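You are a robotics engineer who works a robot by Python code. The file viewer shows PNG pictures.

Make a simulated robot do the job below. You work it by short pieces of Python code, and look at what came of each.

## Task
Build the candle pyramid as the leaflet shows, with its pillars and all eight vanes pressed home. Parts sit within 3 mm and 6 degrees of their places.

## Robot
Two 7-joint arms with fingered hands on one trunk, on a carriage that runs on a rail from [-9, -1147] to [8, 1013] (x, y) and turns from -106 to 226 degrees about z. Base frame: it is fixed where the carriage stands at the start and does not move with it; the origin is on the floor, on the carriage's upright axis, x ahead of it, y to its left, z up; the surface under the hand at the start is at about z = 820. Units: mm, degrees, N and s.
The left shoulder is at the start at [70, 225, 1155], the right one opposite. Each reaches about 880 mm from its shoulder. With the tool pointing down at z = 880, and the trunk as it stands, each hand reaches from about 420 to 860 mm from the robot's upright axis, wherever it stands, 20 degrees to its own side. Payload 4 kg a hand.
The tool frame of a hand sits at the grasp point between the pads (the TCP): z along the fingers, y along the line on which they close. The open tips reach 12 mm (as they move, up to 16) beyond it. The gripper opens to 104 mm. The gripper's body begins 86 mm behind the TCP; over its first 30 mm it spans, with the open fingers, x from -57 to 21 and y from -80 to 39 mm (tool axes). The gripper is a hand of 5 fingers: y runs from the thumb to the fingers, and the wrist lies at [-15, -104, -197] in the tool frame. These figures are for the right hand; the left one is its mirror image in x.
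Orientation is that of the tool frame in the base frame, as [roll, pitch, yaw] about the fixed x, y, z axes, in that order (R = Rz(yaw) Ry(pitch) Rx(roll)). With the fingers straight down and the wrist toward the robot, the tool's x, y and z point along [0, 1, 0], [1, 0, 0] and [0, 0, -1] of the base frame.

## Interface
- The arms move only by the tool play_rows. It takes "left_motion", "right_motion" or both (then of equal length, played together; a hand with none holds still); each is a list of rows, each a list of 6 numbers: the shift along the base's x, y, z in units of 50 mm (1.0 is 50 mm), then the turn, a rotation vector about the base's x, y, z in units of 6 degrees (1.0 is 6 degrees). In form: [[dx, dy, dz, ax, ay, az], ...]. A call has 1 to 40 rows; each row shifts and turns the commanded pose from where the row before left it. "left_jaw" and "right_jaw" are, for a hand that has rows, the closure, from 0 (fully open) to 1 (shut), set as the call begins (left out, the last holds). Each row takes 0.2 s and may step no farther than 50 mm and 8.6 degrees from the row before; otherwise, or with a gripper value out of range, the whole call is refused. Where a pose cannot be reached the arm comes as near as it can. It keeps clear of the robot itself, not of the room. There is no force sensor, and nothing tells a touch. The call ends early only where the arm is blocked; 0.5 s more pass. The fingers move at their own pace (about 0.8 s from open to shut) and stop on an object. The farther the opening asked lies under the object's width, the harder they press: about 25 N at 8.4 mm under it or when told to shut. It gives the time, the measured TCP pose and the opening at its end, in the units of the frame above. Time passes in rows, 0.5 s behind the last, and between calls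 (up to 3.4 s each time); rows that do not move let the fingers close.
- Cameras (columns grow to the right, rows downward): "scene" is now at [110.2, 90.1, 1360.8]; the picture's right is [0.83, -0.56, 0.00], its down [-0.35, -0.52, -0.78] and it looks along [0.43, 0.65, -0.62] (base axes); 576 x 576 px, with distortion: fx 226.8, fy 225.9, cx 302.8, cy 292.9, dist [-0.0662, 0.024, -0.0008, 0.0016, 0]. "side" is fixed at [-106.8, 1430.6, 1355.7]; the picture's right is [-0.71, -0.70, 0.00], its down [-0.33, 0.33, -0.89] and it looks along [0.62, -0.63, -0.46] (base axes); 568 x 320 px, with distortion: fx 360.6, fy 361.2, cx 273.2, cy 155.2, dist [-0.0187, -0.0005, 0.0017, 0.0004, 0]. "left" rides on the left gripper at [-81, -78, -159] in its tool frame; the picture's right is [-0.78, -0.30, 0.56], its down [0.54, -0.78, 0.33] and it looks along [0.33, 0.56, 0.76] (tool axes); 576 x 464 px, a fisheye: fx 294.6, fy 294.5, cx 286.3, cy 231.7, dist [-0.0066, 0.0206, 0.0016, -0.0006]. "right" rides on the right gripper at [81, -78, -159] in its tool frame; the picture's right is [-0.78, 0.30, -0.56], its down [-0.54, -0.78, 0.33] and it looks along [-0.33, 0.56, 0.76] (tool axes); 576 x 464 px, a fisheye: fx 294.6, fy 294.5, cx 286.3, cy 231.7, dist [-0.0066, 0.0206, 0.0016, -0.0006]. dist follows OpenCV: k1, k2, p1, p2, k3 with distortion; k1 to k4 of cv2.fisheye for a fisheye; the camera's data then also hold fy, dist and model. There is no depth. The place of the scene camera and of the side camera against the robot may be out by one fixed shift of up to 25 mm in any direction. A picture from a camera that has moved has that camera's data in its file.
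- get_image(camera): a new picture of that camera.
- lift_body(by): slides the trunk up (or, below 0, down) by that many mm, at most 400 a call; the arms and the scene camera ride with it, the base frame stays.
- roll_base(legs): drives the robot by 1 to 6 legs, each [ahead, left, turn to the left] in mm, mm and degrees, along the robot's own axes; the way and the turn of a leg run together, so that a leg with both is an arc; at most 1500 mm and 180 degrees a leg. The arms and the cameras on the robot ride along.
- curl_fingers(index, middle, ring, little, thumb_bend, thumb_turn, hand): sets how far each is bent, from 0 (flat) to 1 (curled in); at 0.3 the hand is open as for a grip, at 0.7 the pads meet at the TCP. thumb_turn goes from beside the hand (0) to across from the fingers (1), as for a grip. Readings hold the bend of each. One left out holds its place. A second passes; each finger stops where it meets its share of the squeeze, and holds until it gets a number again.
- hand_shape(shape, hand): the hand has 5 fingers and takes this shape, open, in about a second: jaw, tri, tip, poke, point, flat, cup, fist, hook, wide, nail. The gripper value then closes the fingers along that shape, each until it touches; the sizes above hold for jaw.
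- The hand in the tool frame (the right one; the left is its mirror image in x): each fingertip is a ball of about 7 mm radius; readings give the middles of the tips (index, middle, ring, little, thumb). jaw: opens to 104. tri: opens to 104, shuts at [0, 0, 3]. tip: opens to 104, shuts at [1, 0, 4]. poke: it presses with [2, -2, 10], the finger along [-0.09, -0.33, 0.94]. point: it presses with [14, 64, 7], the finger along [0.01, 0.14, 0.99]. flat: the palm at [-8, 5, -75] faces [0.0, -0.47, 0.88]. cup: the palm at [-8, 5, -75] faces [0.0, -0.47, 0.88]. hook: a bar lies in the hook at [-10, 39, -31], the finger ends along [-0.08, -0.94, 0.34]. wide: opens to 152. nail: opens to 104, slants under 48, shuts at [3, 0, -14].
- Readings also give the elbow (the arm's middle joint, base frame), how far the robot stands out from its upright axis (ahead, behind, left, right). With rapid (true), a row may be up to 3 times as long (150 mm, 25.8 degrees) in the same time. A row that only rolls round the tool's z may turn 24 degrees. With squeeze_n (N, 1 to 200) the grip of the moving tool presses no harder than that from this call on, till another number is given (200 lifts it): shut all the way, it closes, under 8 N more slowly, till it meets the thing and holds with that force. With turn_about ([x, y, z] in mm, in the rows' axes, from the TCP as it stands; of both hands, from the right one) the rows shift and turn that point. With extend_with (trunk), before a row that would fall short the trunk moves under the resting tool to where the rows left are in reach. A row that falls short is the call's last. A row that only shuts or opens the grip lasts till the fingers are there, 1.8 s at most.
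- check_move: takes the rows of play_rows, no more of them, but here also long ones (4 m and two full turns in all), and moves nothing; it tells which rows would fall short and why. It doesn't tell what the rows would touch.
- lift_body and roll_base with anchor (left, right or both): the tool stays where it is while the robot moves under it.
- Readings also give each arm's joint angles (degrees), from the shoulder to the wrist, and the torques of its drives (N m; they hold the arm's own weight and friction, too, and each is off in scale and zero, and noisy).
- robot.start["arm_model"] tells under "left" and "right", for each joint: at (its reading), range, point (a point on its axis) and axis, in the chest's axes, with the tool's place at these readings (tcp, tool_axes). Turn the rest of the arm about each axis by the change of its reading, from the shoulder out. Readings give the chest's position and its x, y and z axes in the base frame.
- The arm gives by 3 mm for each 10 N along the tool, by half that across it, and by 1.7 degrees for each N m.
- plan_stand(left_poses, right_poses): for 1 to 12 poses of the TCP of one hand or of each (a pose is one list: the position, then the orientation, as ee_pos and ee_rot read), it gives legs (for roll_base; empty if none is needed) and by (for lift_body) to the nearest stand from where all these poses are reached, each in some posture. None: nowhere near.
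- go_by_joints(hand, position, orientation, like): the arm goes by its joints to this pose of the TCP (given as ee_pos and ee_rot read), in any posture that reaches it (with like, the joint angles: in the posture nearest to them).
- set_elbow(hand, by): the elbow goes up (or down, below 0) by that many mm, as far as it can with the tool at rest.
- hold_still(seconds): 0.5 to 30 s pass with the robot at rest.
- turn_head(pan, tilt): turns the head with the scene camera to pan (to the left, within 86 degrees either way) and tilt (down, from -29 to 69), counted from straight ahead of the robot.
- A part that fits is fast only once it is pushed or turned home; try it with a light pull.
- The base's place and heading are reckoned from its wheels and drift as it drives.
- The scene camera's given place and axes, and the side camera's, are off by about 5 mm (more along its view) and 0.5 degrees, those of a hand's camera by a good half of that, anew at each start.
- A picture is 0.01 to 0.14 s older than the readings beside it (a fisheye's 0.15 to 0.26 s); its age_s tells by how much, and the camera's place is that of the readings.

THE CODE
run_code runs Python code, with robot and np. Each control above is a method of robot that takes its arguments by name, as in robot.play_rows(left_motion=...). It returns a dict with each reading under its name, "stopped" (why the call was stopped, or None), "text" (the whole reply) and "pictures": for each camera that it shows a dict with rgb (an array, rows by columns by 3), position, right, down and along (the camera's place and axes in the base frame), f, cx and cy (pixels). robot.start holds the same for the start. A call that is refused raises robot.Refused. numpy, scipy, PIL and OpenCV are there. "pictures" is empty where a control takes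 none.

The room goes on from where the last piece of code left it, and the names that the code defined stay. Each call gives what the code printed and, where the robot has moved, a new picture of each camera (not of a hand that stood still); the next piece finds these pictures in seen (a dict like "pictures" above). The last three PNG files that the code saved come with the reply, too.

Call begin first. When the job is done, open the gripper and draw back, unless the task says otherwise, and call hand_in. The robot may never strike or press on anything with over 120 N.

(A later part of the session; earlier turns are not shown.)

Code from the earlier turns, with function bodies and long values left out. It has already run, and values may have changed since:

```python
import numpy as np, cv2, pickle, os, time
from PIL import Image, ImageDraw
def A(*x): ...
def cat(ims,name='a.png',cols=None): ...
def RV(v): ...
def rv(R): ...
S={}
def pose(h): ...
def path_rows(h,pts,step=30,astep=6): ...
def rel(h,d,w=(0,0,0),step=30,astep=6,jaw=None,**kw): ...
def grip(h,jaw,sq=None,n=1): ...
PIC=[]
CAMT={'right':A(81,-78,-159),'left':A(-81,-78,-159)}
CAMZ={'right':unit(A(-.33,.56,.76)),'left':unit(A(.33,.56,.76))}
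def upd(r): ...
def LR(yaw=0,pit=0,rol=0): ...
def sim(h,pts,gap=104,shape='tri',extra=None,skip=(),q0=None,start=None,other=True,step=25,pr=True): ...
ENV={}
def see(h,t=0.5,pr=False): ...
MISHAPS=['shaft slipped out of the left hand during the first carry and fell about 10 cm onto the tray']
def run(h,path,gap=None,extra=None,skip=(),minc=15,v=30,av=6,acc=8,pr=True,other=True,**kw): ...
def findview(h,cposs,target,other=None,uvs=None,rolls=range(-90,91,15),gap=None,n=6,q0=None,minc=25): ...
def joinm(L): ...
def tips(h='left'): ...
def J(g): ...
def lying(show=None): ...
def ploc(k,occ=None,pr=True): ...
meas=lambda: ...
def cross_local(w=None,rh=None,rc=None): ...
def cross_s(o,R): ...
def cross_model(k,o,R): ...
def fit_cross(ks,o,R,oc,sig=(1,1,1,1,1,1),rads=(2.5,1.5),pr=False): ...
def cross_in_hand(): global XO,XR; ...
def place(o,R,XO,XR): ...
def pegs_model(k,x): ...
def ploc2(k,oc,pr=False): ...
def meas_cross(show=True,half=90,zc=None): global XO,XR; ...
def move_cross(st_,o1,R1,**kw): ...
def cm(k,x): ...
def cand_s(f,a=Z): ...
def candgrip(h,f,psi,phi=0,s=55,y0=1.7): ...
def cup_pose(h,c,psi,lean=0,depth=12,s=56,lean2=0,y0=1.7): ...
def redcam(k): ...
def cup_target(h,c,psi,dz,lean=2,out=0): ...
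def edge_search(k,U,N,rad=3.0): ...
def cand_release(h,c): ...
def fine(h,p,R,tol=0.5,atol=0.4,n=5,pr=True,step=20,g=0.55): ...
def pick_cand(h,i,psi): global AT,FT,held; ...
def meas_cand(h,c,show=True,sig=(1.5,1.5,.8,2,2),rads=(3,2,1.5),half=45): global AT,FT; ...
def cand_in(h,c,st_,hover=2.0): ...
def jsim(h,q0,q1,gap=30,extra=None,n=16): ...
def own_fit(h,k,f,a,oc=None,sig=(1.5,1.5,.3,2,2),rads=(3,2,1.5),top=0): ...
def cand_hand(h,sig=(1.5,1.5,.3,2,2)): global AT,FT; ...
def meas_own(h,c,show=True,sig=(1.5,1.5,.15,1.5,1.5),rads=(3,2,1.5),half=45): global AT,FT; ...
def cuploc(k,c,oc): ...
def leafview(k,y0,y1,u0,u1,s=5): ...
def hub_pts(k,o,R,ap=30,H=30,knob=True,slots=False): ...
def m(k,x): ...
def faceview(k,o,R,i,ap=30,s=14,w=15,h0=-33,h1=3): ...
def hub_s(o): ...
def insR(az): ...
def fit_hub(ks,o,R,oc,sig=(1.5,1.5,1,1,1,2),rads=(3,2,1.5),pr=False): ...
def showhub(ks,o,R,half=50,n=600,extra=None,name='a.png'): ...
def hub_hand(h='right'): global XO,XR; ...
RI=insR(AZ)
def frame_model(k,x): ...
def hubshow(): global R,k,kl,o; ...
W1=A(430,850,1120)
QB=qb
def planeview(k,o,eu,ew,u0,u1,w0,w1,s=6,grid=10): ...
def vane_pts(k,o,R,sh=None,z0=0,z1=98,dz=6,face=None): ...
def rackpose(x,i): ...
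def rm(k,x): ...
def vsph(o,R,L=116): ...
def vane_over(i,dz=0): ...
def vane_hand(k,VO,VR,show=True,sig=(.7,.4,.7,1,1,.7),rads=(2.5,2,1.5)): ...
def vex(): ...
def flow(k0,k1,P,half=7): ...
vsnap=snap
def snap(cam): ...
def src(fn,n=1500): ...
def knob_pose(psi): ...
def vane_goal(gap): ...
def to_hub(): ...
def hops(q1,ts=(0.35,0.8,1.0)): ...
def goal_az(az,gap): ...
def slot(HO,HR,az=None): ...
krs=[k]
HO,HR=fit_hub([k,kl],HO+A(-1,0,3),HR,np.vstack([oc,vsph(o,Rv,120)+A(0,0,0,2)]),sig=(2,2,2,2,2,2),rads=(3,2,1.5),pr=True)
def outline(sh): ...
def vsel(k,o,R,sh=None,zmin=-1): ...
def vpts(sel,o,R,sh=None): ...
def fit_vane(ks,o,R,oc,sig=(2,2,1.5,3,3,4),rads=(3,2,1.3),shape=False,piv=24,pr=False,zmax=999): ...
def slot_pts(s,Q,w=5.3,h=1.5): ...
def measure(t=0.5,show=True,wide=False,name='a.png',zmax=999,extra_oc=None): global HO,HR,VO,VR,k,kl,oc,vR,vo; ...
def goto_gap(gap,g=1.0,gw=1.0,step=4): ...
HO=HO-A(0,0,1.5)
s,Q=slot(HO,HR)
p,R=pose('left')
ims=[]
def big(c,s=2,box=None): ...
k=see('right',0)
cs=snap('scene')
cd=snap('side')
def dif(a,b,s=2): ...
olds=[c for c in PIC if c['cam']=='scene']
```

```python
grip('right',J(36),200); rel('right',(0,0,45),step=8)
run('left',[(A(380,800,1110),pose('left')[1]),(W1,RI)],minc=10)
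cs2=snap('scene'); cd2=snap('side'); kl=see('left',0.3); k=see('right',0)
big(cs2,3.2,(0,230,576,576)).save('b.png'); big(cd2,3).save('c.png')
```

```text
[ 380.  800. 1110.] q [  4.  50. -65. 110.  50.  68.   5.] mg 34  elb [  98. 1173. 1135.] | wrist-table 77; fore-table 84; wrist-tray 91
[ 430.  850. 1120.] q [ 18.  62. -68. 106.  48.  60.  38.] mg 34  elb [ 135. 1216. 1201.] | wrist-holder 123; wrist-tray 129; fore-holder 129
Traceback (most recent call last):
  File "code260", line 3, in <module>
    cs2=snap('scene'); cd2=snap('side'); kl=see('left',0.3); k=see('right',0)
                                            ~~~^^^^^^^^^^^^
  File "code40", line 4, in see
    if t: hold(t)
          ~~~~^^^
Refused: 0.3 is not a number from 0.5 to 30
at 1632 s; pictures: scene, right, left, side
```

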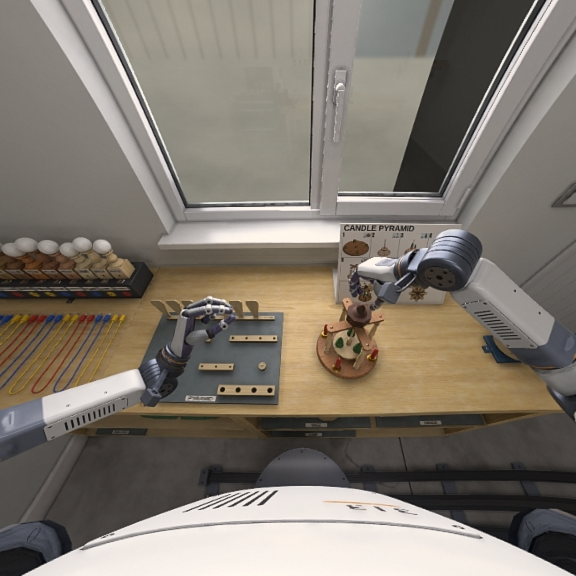

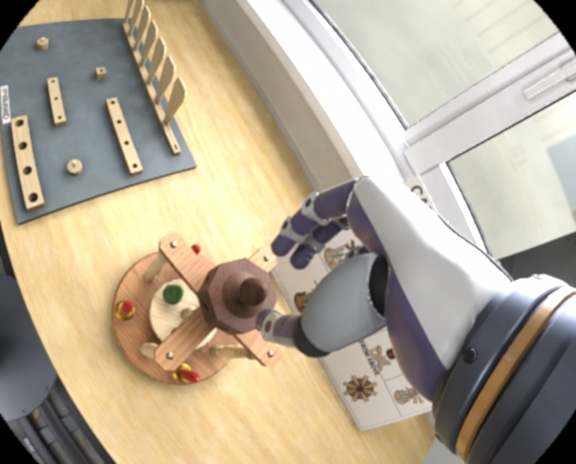

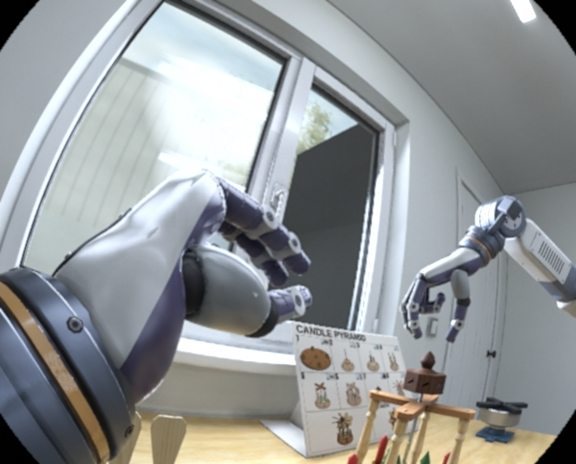

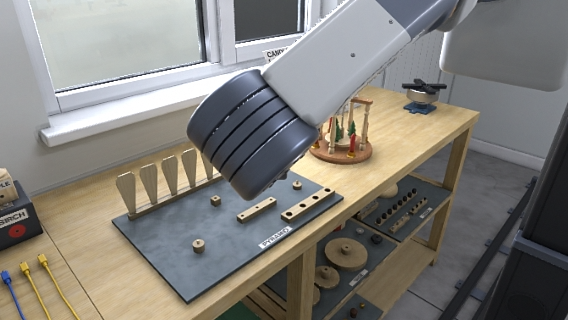

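```python
print({kk:vv for kk,vv in S.items() if 'head' in kk}); print(cs2['position'],cs2['along'])
CS=[]
for pan,tilt_ in ((80,65),(-80,65),(0,69)):
    upd(robot.turn_head(pan=pan,tilt=tilt_)); CS.append(snap('scene'))
def gam(I,g=0.6): return Image.fromarray(((np.asarray(I)/255.)**g*255).astype(np.uint8))
gam(big(CS[0],2.2)).save('a.png'); gam(big(CS[1],2.2)).save('b.png'); gam(big(CS[2],2.2)).save('c.png')
```

```text
{'robot x, y, heading': [1.5, 698.3, -0.1], 'head pan, tilt': [0.0, 51.9]}
[ 147.8  698.6 1547.4] [ 0.62  0.   -0.79]
at 1639 s; pictures: scene, side, a.png, b.png, c.png
```

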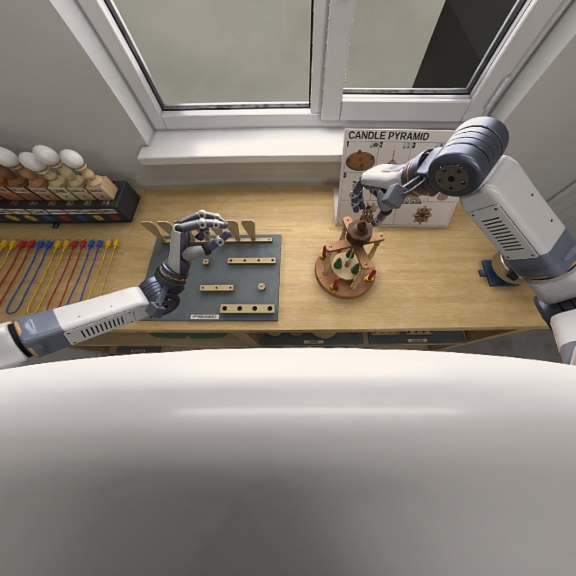

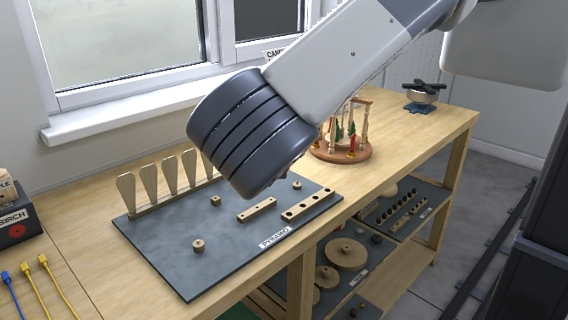

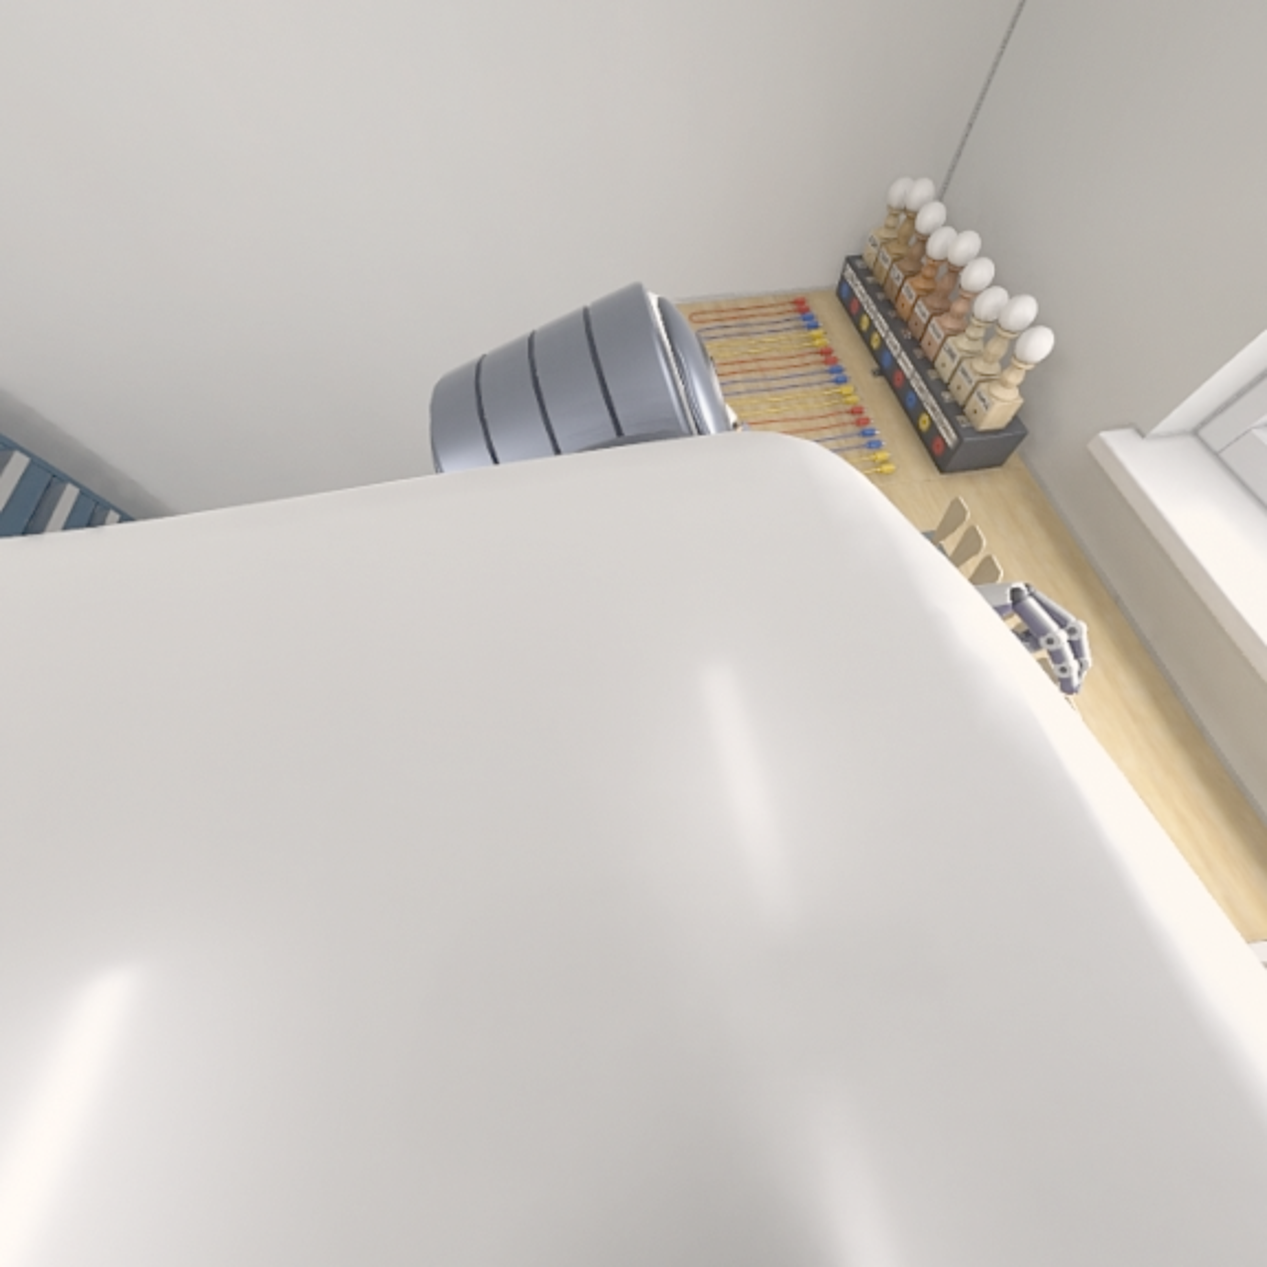

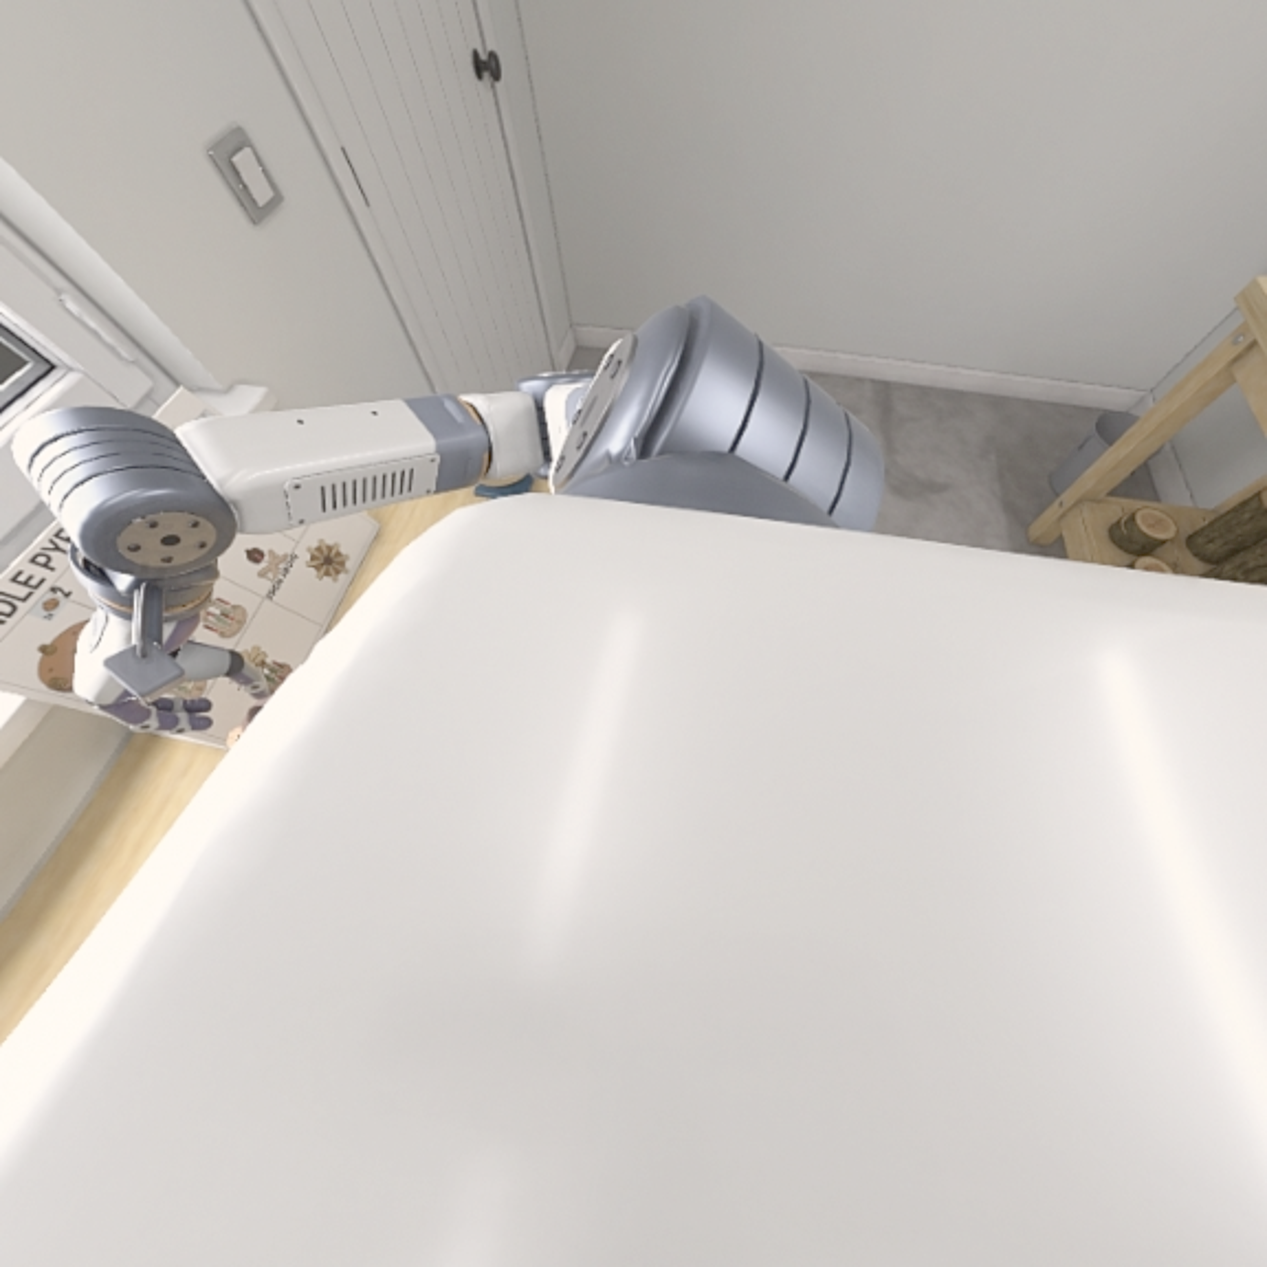

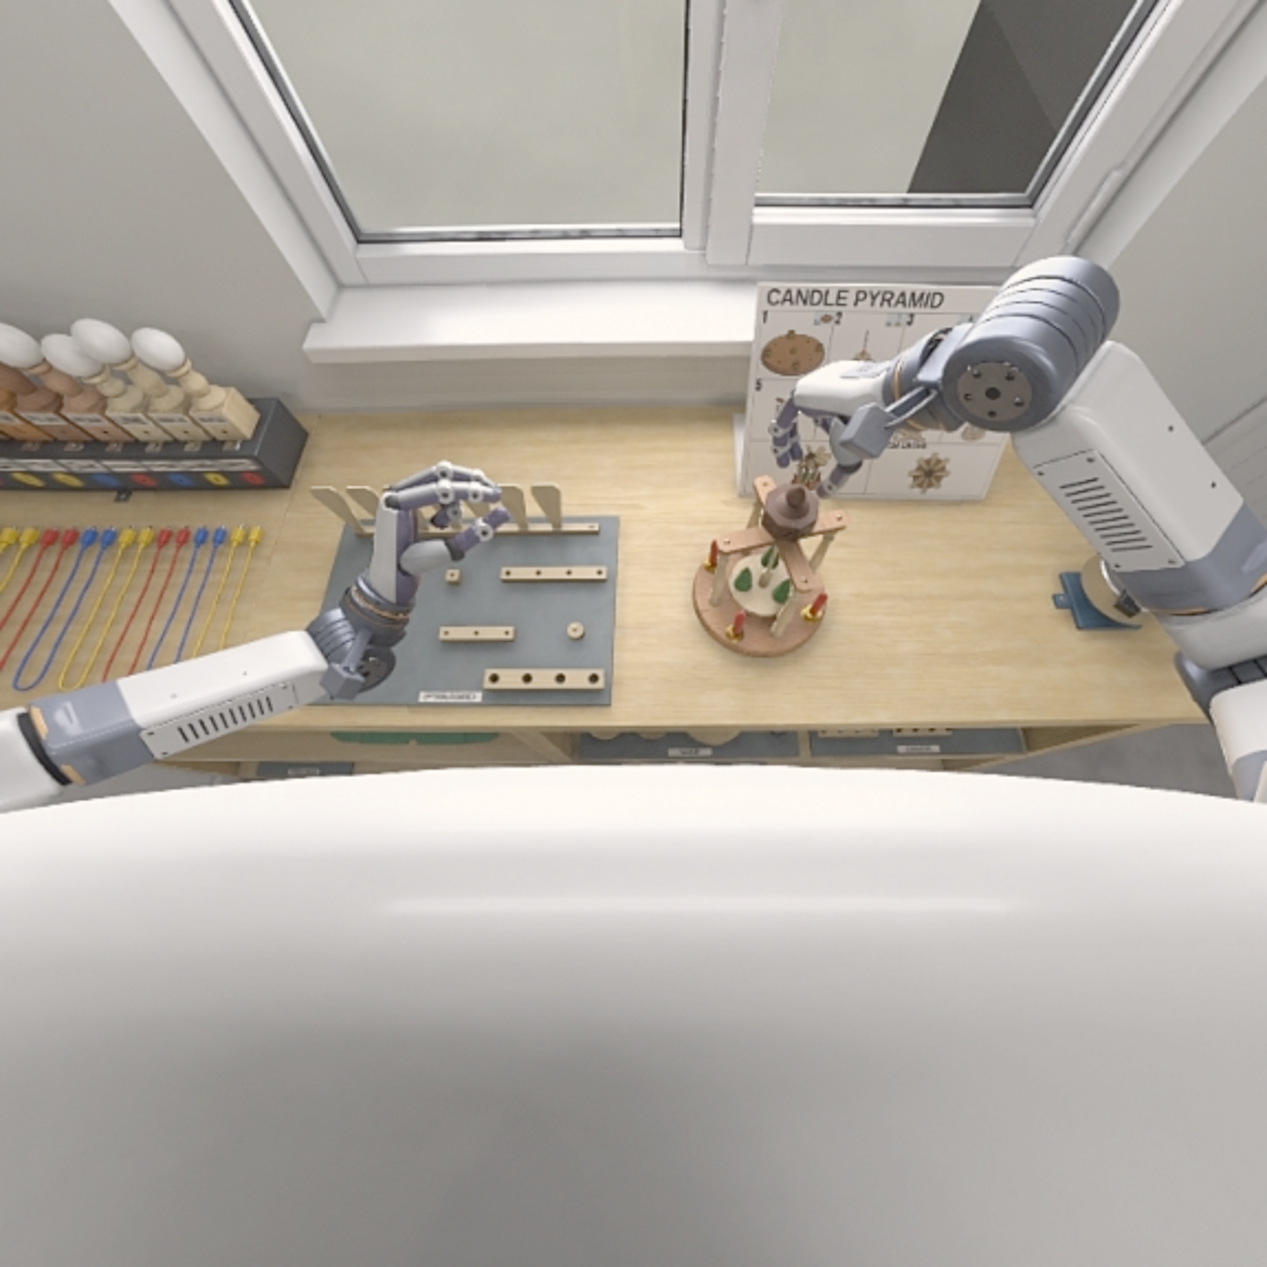

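```python
upd(robot.turn_head(pan=0,tilt=52))
hops(QB,(0.3,0.7,1.0))
for f in ('findview','viewfor','planes'): src(f,1800)
path=[(A(400,1200,1100),LR(40)),(A(150,1330,1050),LR(90)),(A(100,1330,1050),LR(110,20))]
q,w=sim('left',path,gap=6)
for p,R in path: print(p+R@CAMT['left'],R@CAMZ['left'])
print(robot.check_move(left_motion=path_rows('left',path,200,30))['text'][:300])
```

```text
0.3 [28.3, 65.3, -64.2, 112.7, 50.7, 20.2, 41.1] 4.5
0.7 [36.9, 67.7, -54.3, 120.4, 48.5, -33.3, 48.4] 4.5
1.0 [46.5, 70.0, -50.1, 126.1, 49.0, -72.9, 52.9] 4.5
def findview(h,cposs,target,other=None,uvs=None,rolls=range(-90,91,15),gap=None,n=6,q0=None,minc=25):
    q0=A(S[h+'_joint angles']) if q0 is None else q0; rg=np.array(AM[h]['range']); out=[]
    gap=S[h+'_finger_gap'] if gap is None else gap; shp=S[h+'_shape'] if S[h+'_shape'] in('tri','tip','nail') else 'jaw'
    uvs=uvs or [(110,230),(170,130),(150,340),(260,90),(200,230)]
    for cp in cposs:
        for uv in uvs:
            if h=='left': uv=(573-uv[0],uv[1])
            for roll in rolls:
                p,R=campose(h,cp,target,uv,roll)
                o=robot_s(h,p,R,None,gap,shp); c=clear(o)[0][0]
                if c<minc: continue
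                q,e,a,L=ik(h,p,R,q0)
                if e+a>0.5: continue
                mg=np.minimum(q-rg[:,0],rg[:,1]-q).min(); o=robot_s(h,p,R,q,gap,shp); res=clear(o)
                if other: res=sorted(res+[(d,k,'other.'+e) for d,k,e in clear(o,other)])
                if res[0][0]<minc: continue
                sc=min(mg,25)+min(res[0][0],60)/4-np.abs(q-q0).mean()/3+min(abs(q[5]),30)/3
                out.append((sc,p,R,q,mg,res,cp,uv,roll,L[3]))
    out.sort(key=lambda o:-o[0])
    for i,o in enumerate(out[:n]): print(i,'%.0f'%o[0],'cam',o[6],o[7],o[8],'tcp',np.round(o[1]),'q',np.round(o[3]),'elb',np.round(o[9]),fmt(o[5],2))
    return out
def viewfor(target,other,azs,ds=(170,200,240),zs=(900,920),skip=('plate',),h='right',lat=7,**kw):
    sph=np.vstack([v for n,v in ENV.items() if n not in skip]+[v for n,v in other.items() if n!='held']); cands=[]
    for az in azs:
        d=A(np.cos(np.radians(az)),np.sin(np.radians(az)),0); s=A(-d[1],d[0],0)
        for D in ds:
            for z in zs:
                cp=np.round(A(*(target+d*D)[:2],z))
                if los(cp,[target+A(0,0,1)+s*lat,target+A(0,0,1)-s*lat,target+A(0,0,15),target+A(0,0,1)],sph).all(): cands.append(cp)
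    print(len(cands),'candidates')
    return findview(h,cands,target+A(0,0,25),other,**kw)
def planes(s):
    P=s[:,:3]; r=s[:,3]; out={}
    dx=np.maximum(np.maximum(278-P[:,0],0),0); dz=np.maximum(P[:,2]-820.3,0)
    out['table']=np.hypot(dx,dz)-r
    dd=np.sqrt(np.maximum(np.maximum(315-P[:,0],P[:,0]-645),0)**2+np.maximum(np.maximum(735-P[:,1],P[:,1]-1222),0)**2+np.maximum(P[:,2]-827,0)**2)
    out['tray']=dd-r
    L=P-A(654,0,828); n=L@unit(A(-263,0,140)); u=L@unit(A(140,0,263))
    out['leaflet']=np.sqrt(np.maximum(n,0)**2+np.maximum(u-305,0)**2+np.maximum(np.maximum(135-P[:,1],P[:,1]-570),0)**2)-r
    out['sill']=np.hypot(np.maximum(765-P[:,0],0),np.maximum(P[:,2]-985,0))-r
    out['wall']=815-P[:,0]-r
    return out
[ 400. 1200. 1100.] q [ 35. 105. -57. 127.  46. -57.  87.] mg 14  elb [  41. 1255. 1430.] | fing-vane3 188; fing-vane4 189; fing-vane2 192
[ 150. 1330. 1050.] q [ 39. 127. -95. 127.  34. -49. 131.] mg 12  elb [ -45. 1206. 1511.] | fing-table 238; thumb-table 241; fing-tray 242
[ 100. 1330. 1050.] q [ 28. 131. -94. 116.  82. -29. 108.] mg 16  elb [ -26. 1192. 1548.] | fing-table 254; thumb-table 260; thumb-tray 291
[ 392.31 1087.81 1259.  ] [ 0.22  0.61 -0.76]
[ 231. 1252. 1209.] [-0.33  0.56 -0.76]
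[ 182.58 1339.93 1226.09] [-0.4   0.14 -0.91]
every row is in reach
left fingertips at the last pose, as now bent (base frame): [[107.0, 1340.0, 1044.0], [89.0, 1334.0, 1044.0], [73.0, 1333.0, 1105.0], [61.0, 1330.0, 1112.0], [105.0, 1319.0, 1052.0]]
at 1645 s; pictures: scene, left, side
```

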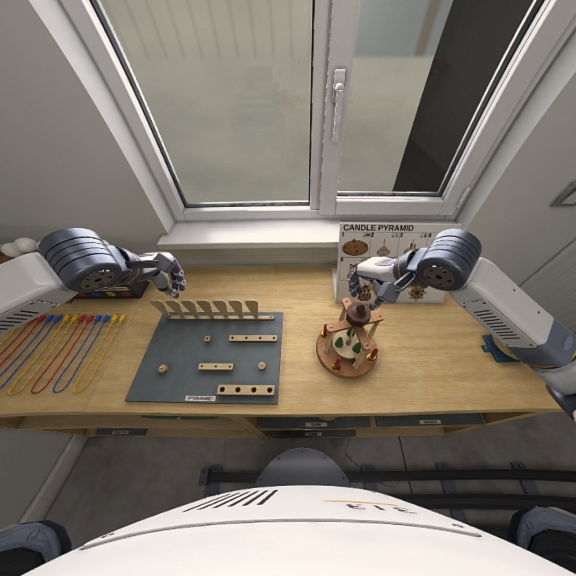

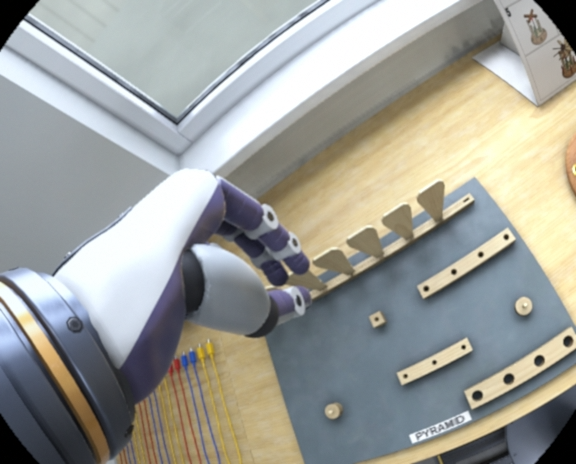

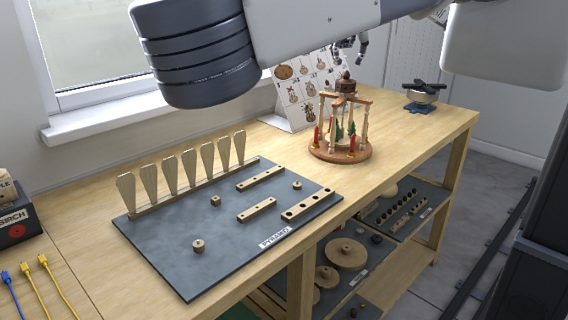

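```python
ENV['sidecam']=np.array([[-107,1431,1356,60.]])
cps=[A(x,y,z) for x in (150,230) for y in (1150,1300) for z in (950,1050)]
out=findview('left',cps,A(0,850,0),uvs=[(110,230),(170,130),(150,340),(200,230)],rolls=range(-180,180,30),n=6,minc=50)
```

```text
0 41 cam [ 230. 1150. 1050.] (463, 230) -150 tcp [ 135. 1196.  893.] q [ 13. 101. -83. 113.  59. -32.  82.] elb [  65. 1260. 1411.] elbow-sidecam 117; fing-table 124
1 40 cam [ 230. 1150. 1050.] (403, 130) -180 tcp [  89. 1124.  927.] q [ 15. 101. -84. 114.  97. -43.  66.] elb [  63. 1260. 1412.] elbow-sidecam 116; upper-sidecam 130
2 40 cam [ 230. 1150.  950.] (463, 230) -150 tcp [ 132. 1192.  794.] q [  8.  85. -81.  97.  58. -29.  81.] elb [  83. 1260. 1316.] palm-table 80; fing-table 81
3 40 cam [ 230. 1150. 1050.] (403, 130) -150 tcp [ 108. 1176.  908.] q [ 15.  98. -80. 106.  94. -44.  35.] elb [  69. 1262. 1392.] elbow-sidecam 115; upper-sidecam 129
4 40 cam [ 230. 1150.  950.] (403, 130) -180 tcp [  86. 1121.  831.] q [  7.  85. -80.  98.  97. -40.  63.] elb [  83. 1260. 1318.] cam-table 118; cam-tray 124
5 40 cam [ 230. 1150.  950.] (463, 230) -180 tcp [  98. 1152.  815.] q [  6.  86. -80. 106.  58. -41. 112.] elb [  81. 1261. 1325.] cam-table 121; elbow-sidecam 123
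at 1645 s; pictures: none, as the robot has not moved
```

```python
o_=out[0]
path=[(A(430,1150,1000),LR(0)),(A(250,1230,960),RV(0.6*rv(o_[2]@LR(0).T))@LR(0)),(o_[1],o_[2])]
run('left',path,minc=40,v=30)
kf=see('left')
gam(big(kf,2.6),0.7).save('a.png')
```

```text
[ 430. 1150. 1000.] q [ 26.  94. -61. 115.  42. -27.  53.] mg 18  elb [  78. 1263. 1376.] | elbow-sidecam 119; upper-sidecam 133; fore-sidecam 139
[ 250. 1230.  960.] q [ 17. 108. -73. 115.  61. -27.  62.] mg 27  elb [  53. 1252. 1449.] | elbow-sidecam 115; fing-tray 126; fing-table 127
[ 135. 1196.  893.] q [ 14. 101. -83. 113.  59. -32.  82.] mg 29  elb [  65. 1260. 1411.] | fing-table 116; elbow-sidecam 116; fing-tray 127
at 1650 s; pictures: scene, left, side, a.png
```

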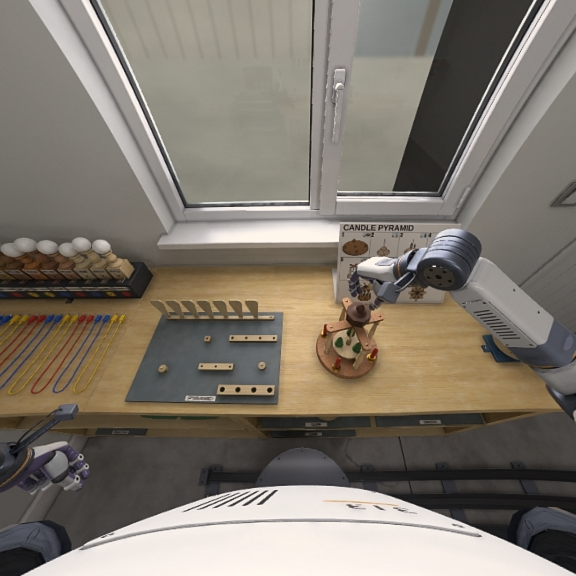

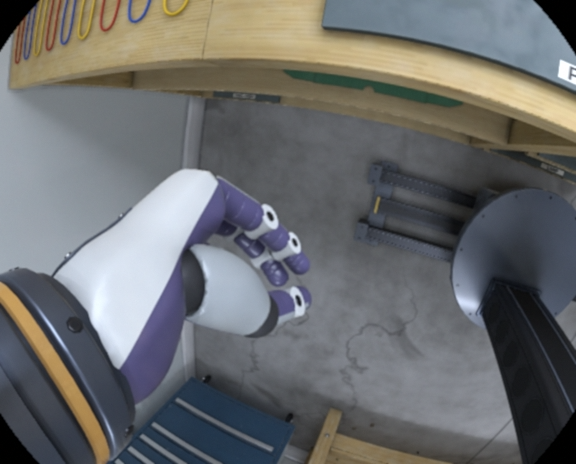

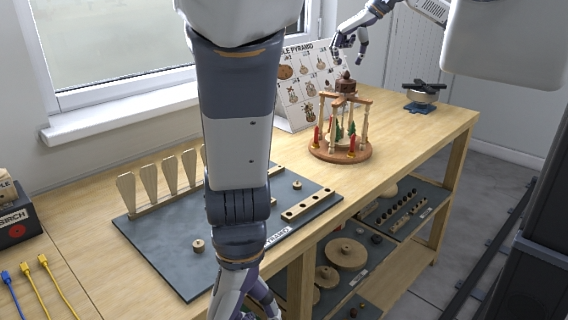

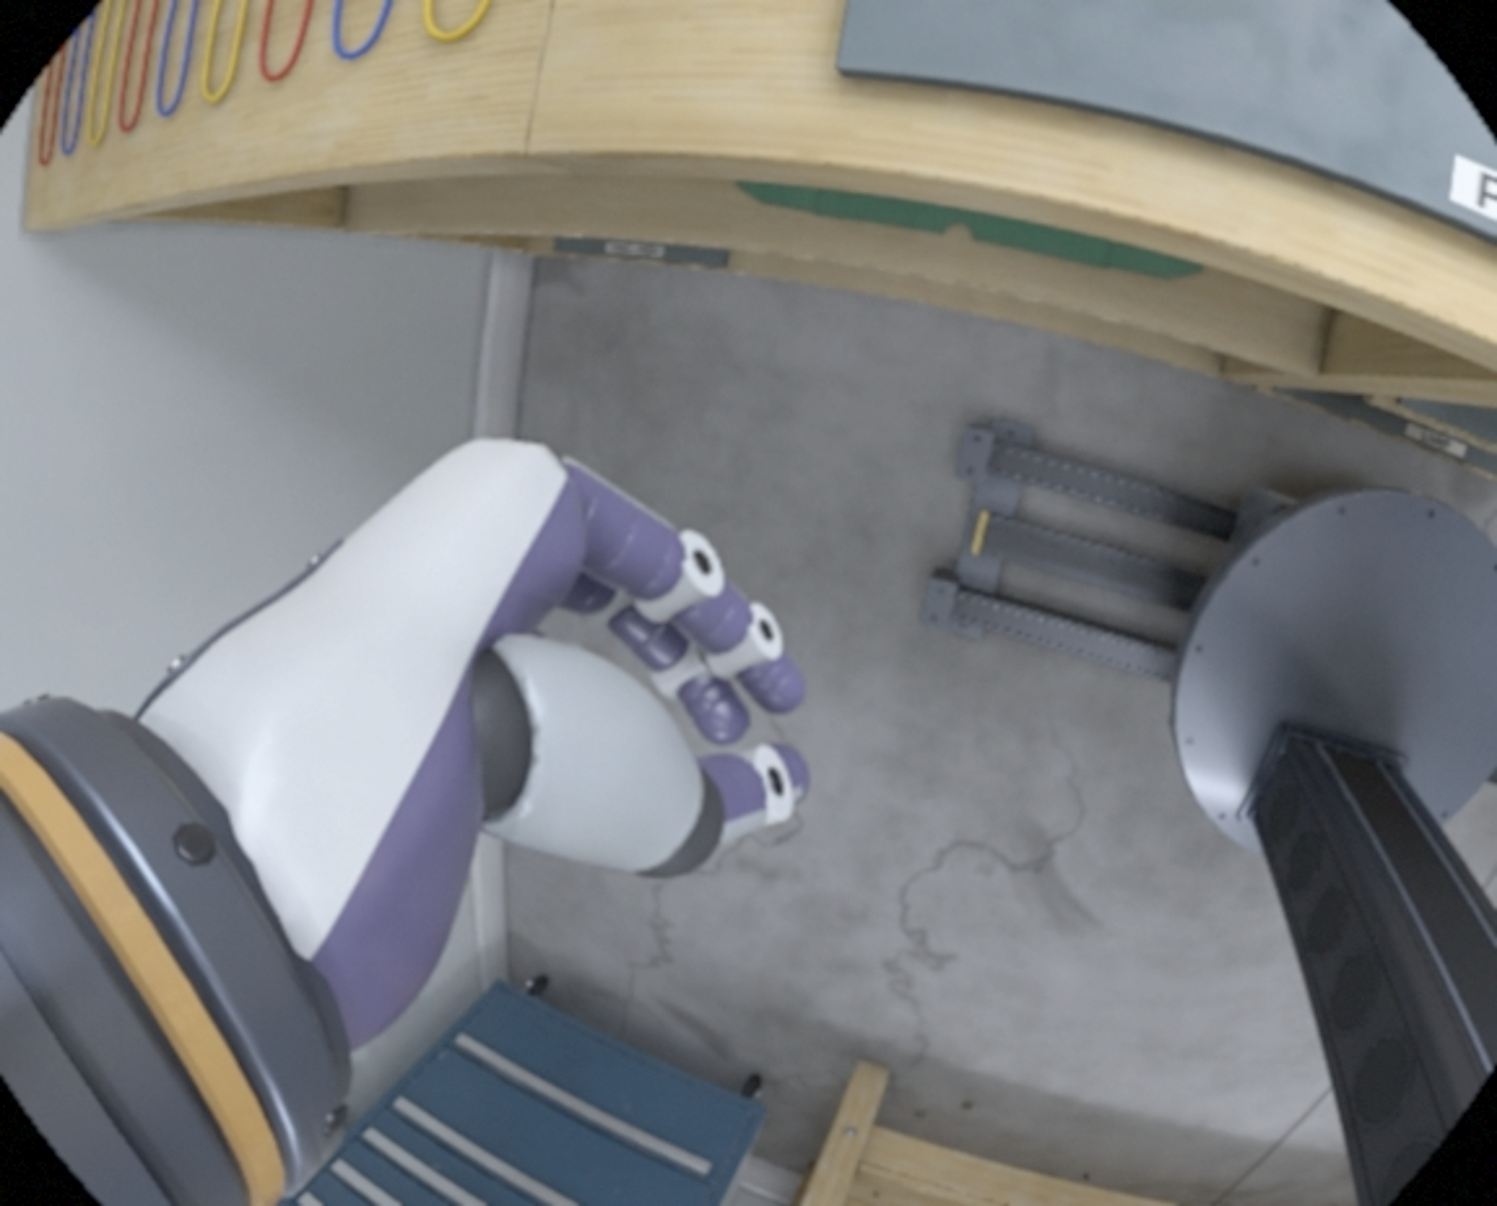

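```python
print('left back'); outl=findview('left',[A(x,y,z) for x in (-50,100) for y in (1100,1250) for z in (950,)],A(-400,300,0),uvs=[(170,130),(150,340),(200,230)],rolls=range(-180,180,30),n=3,minc=50)
print('right'); outr=findview('right',[A(x,y,z) for x in (100,200) for y in (150,280) for z in (1000,)],A(-50,200,0),uvs=[(170,130),(110,230),(200,230)],rolls=range(-180,180,30),n=4,minc=50)
print('leaflet'); outb=findview('right',[A(x,y,z) for x in (650,720) for y in (-20,40) for z in (1100,1200)],A(760,330,830),uvs=[(170,130),(110,230),(200,230),(150,340)],rolls=range(-90,91,30),n=4,minc=35)
```

```text
left back
0 45 cam [ 100. 1250.  950.] (423, 340) 60 tcp [ -40. 1174.  849.] q [  4.  93. -97. 102.  89. -30. 114.] elb [  71. 1263. 1362.] elbow-sidecam 113; upper-sidecam 127
1 44 cam [ 100. 1100.  950.] (403, 130) 150 tcp [-39. 978. 912.] q [  0.  87. -94. 112. 123. -34.  71.] elb [  72. 1261. 1329.] elbow-sidecam 116; upper-sidecam 130
2 44 cam [ 100. 1250.  950.] (373, 230) 90 tcp [   9. 1102.  877.] q [  6.  94. -95. 104. 129. -36. 102.] elb [  71. 1263. 1368.] elbow-sidecam 113; upper-sidecam 127
right
0 42 cam [ 200.  280. 1000.] (170, 130) -180 tcp [136. 156. 865.] q [-18.  89. -44. 105.  56. -53.  29.] elb [  84.  133. 1341.] fing-table 80; palm-table 88
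1 41 cam [ 100.  280. 1000.] (170, 130) 150 tcp [129. 164. 847.] q [-20.  90. -53. 111.  32. -40.  13.] elb [  83.  133. 1348.] fing-table 84; palm-table 88
2 40 cam [ 200.  280. 1000.] (170, 130) -150 tcp [ 85. 185. 875.] q [-25.  95. -47. 110.  58. -47.  63.] elb [  95.  133. 1373.] fing-table 131; palm-table 132
3 39 cam [ 100.  280. 1000.] (200, 230) 120 tcp [134. 274. 809.] q [-12.  77. -53. 111.  58. -49. -61.] elb [  68.  145. 1271.] palm-table 86; fing-table 89
leaflet
0 22 cam [ 650.   40. 1200.] (150, 340) -90 tcp [ 602.  147. 1046.] q [  58.   42.  -14.   35.   39. -105.  111.] elb [ 305.  251. 1247.] fing-jig 113; thumb-leaflet 132
at 1650 s; pictures: none, as the robot has not moved
```

```python
o_=outl[0]; run('left',[(o_[1],o_[2])],minc=40); kf2=see('left')
run('right',[(A(470,480,1150),LR(25)),(A(480,250,1130),LR(0))],minc=30); kf3=see('right')
o_=outr[2]
run('right',[(A(330,130,1050),LR(-30)),(o_[1],o_[2])],minc=40); kf4=see('right')
gam(big(kf2,2.4),0.7).save('a.png'); gam(big(kf3,2.4),0.9).save('b.png'); gam(big(kf4,2.4),0.7).save('c.png')
```

```text
[ -40. 1174.  849.] q [  4.  93. -97. 102.  89. -30. 114.] mg 30  elb [  71. 1263. 1362.] | elbow-sidecam 113; upper-sidecam 127; fore-sidecam 133
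[ 470.  480. 1150.] q [ 33.  56. -26. 131.  57. -84.  27.] mg 13  elb [ 200.  198. 1208.] | fing-hub 31; thumb-hub 43; fing-shaft 73
[ 480.  250. 1130.] q [-19.  77.  21. 116.  65. -63.  23.] mg 13  elb [  71.  140. 1292.] | fing-hub 85; thumb-hub 109; fing-shaft 122
[ 330.  130. 1050.] q [-40.  41.  50. 121.  45. -71.  21.] mg 22  elb [ -72.  236. 1169.] | fing-jig 118; thumb-jig 159; palm-jig 176
[ 85. 185. 875.] q [-52.  42.  25. 110.  35. -89.  23.] mg 13  elb [-107.  237. 1199.] | fing-table 118; fing-jig 122; palm-table 132
at 1663 s; pictures: scene, right, left, side, a.png, b.png, c.png
```

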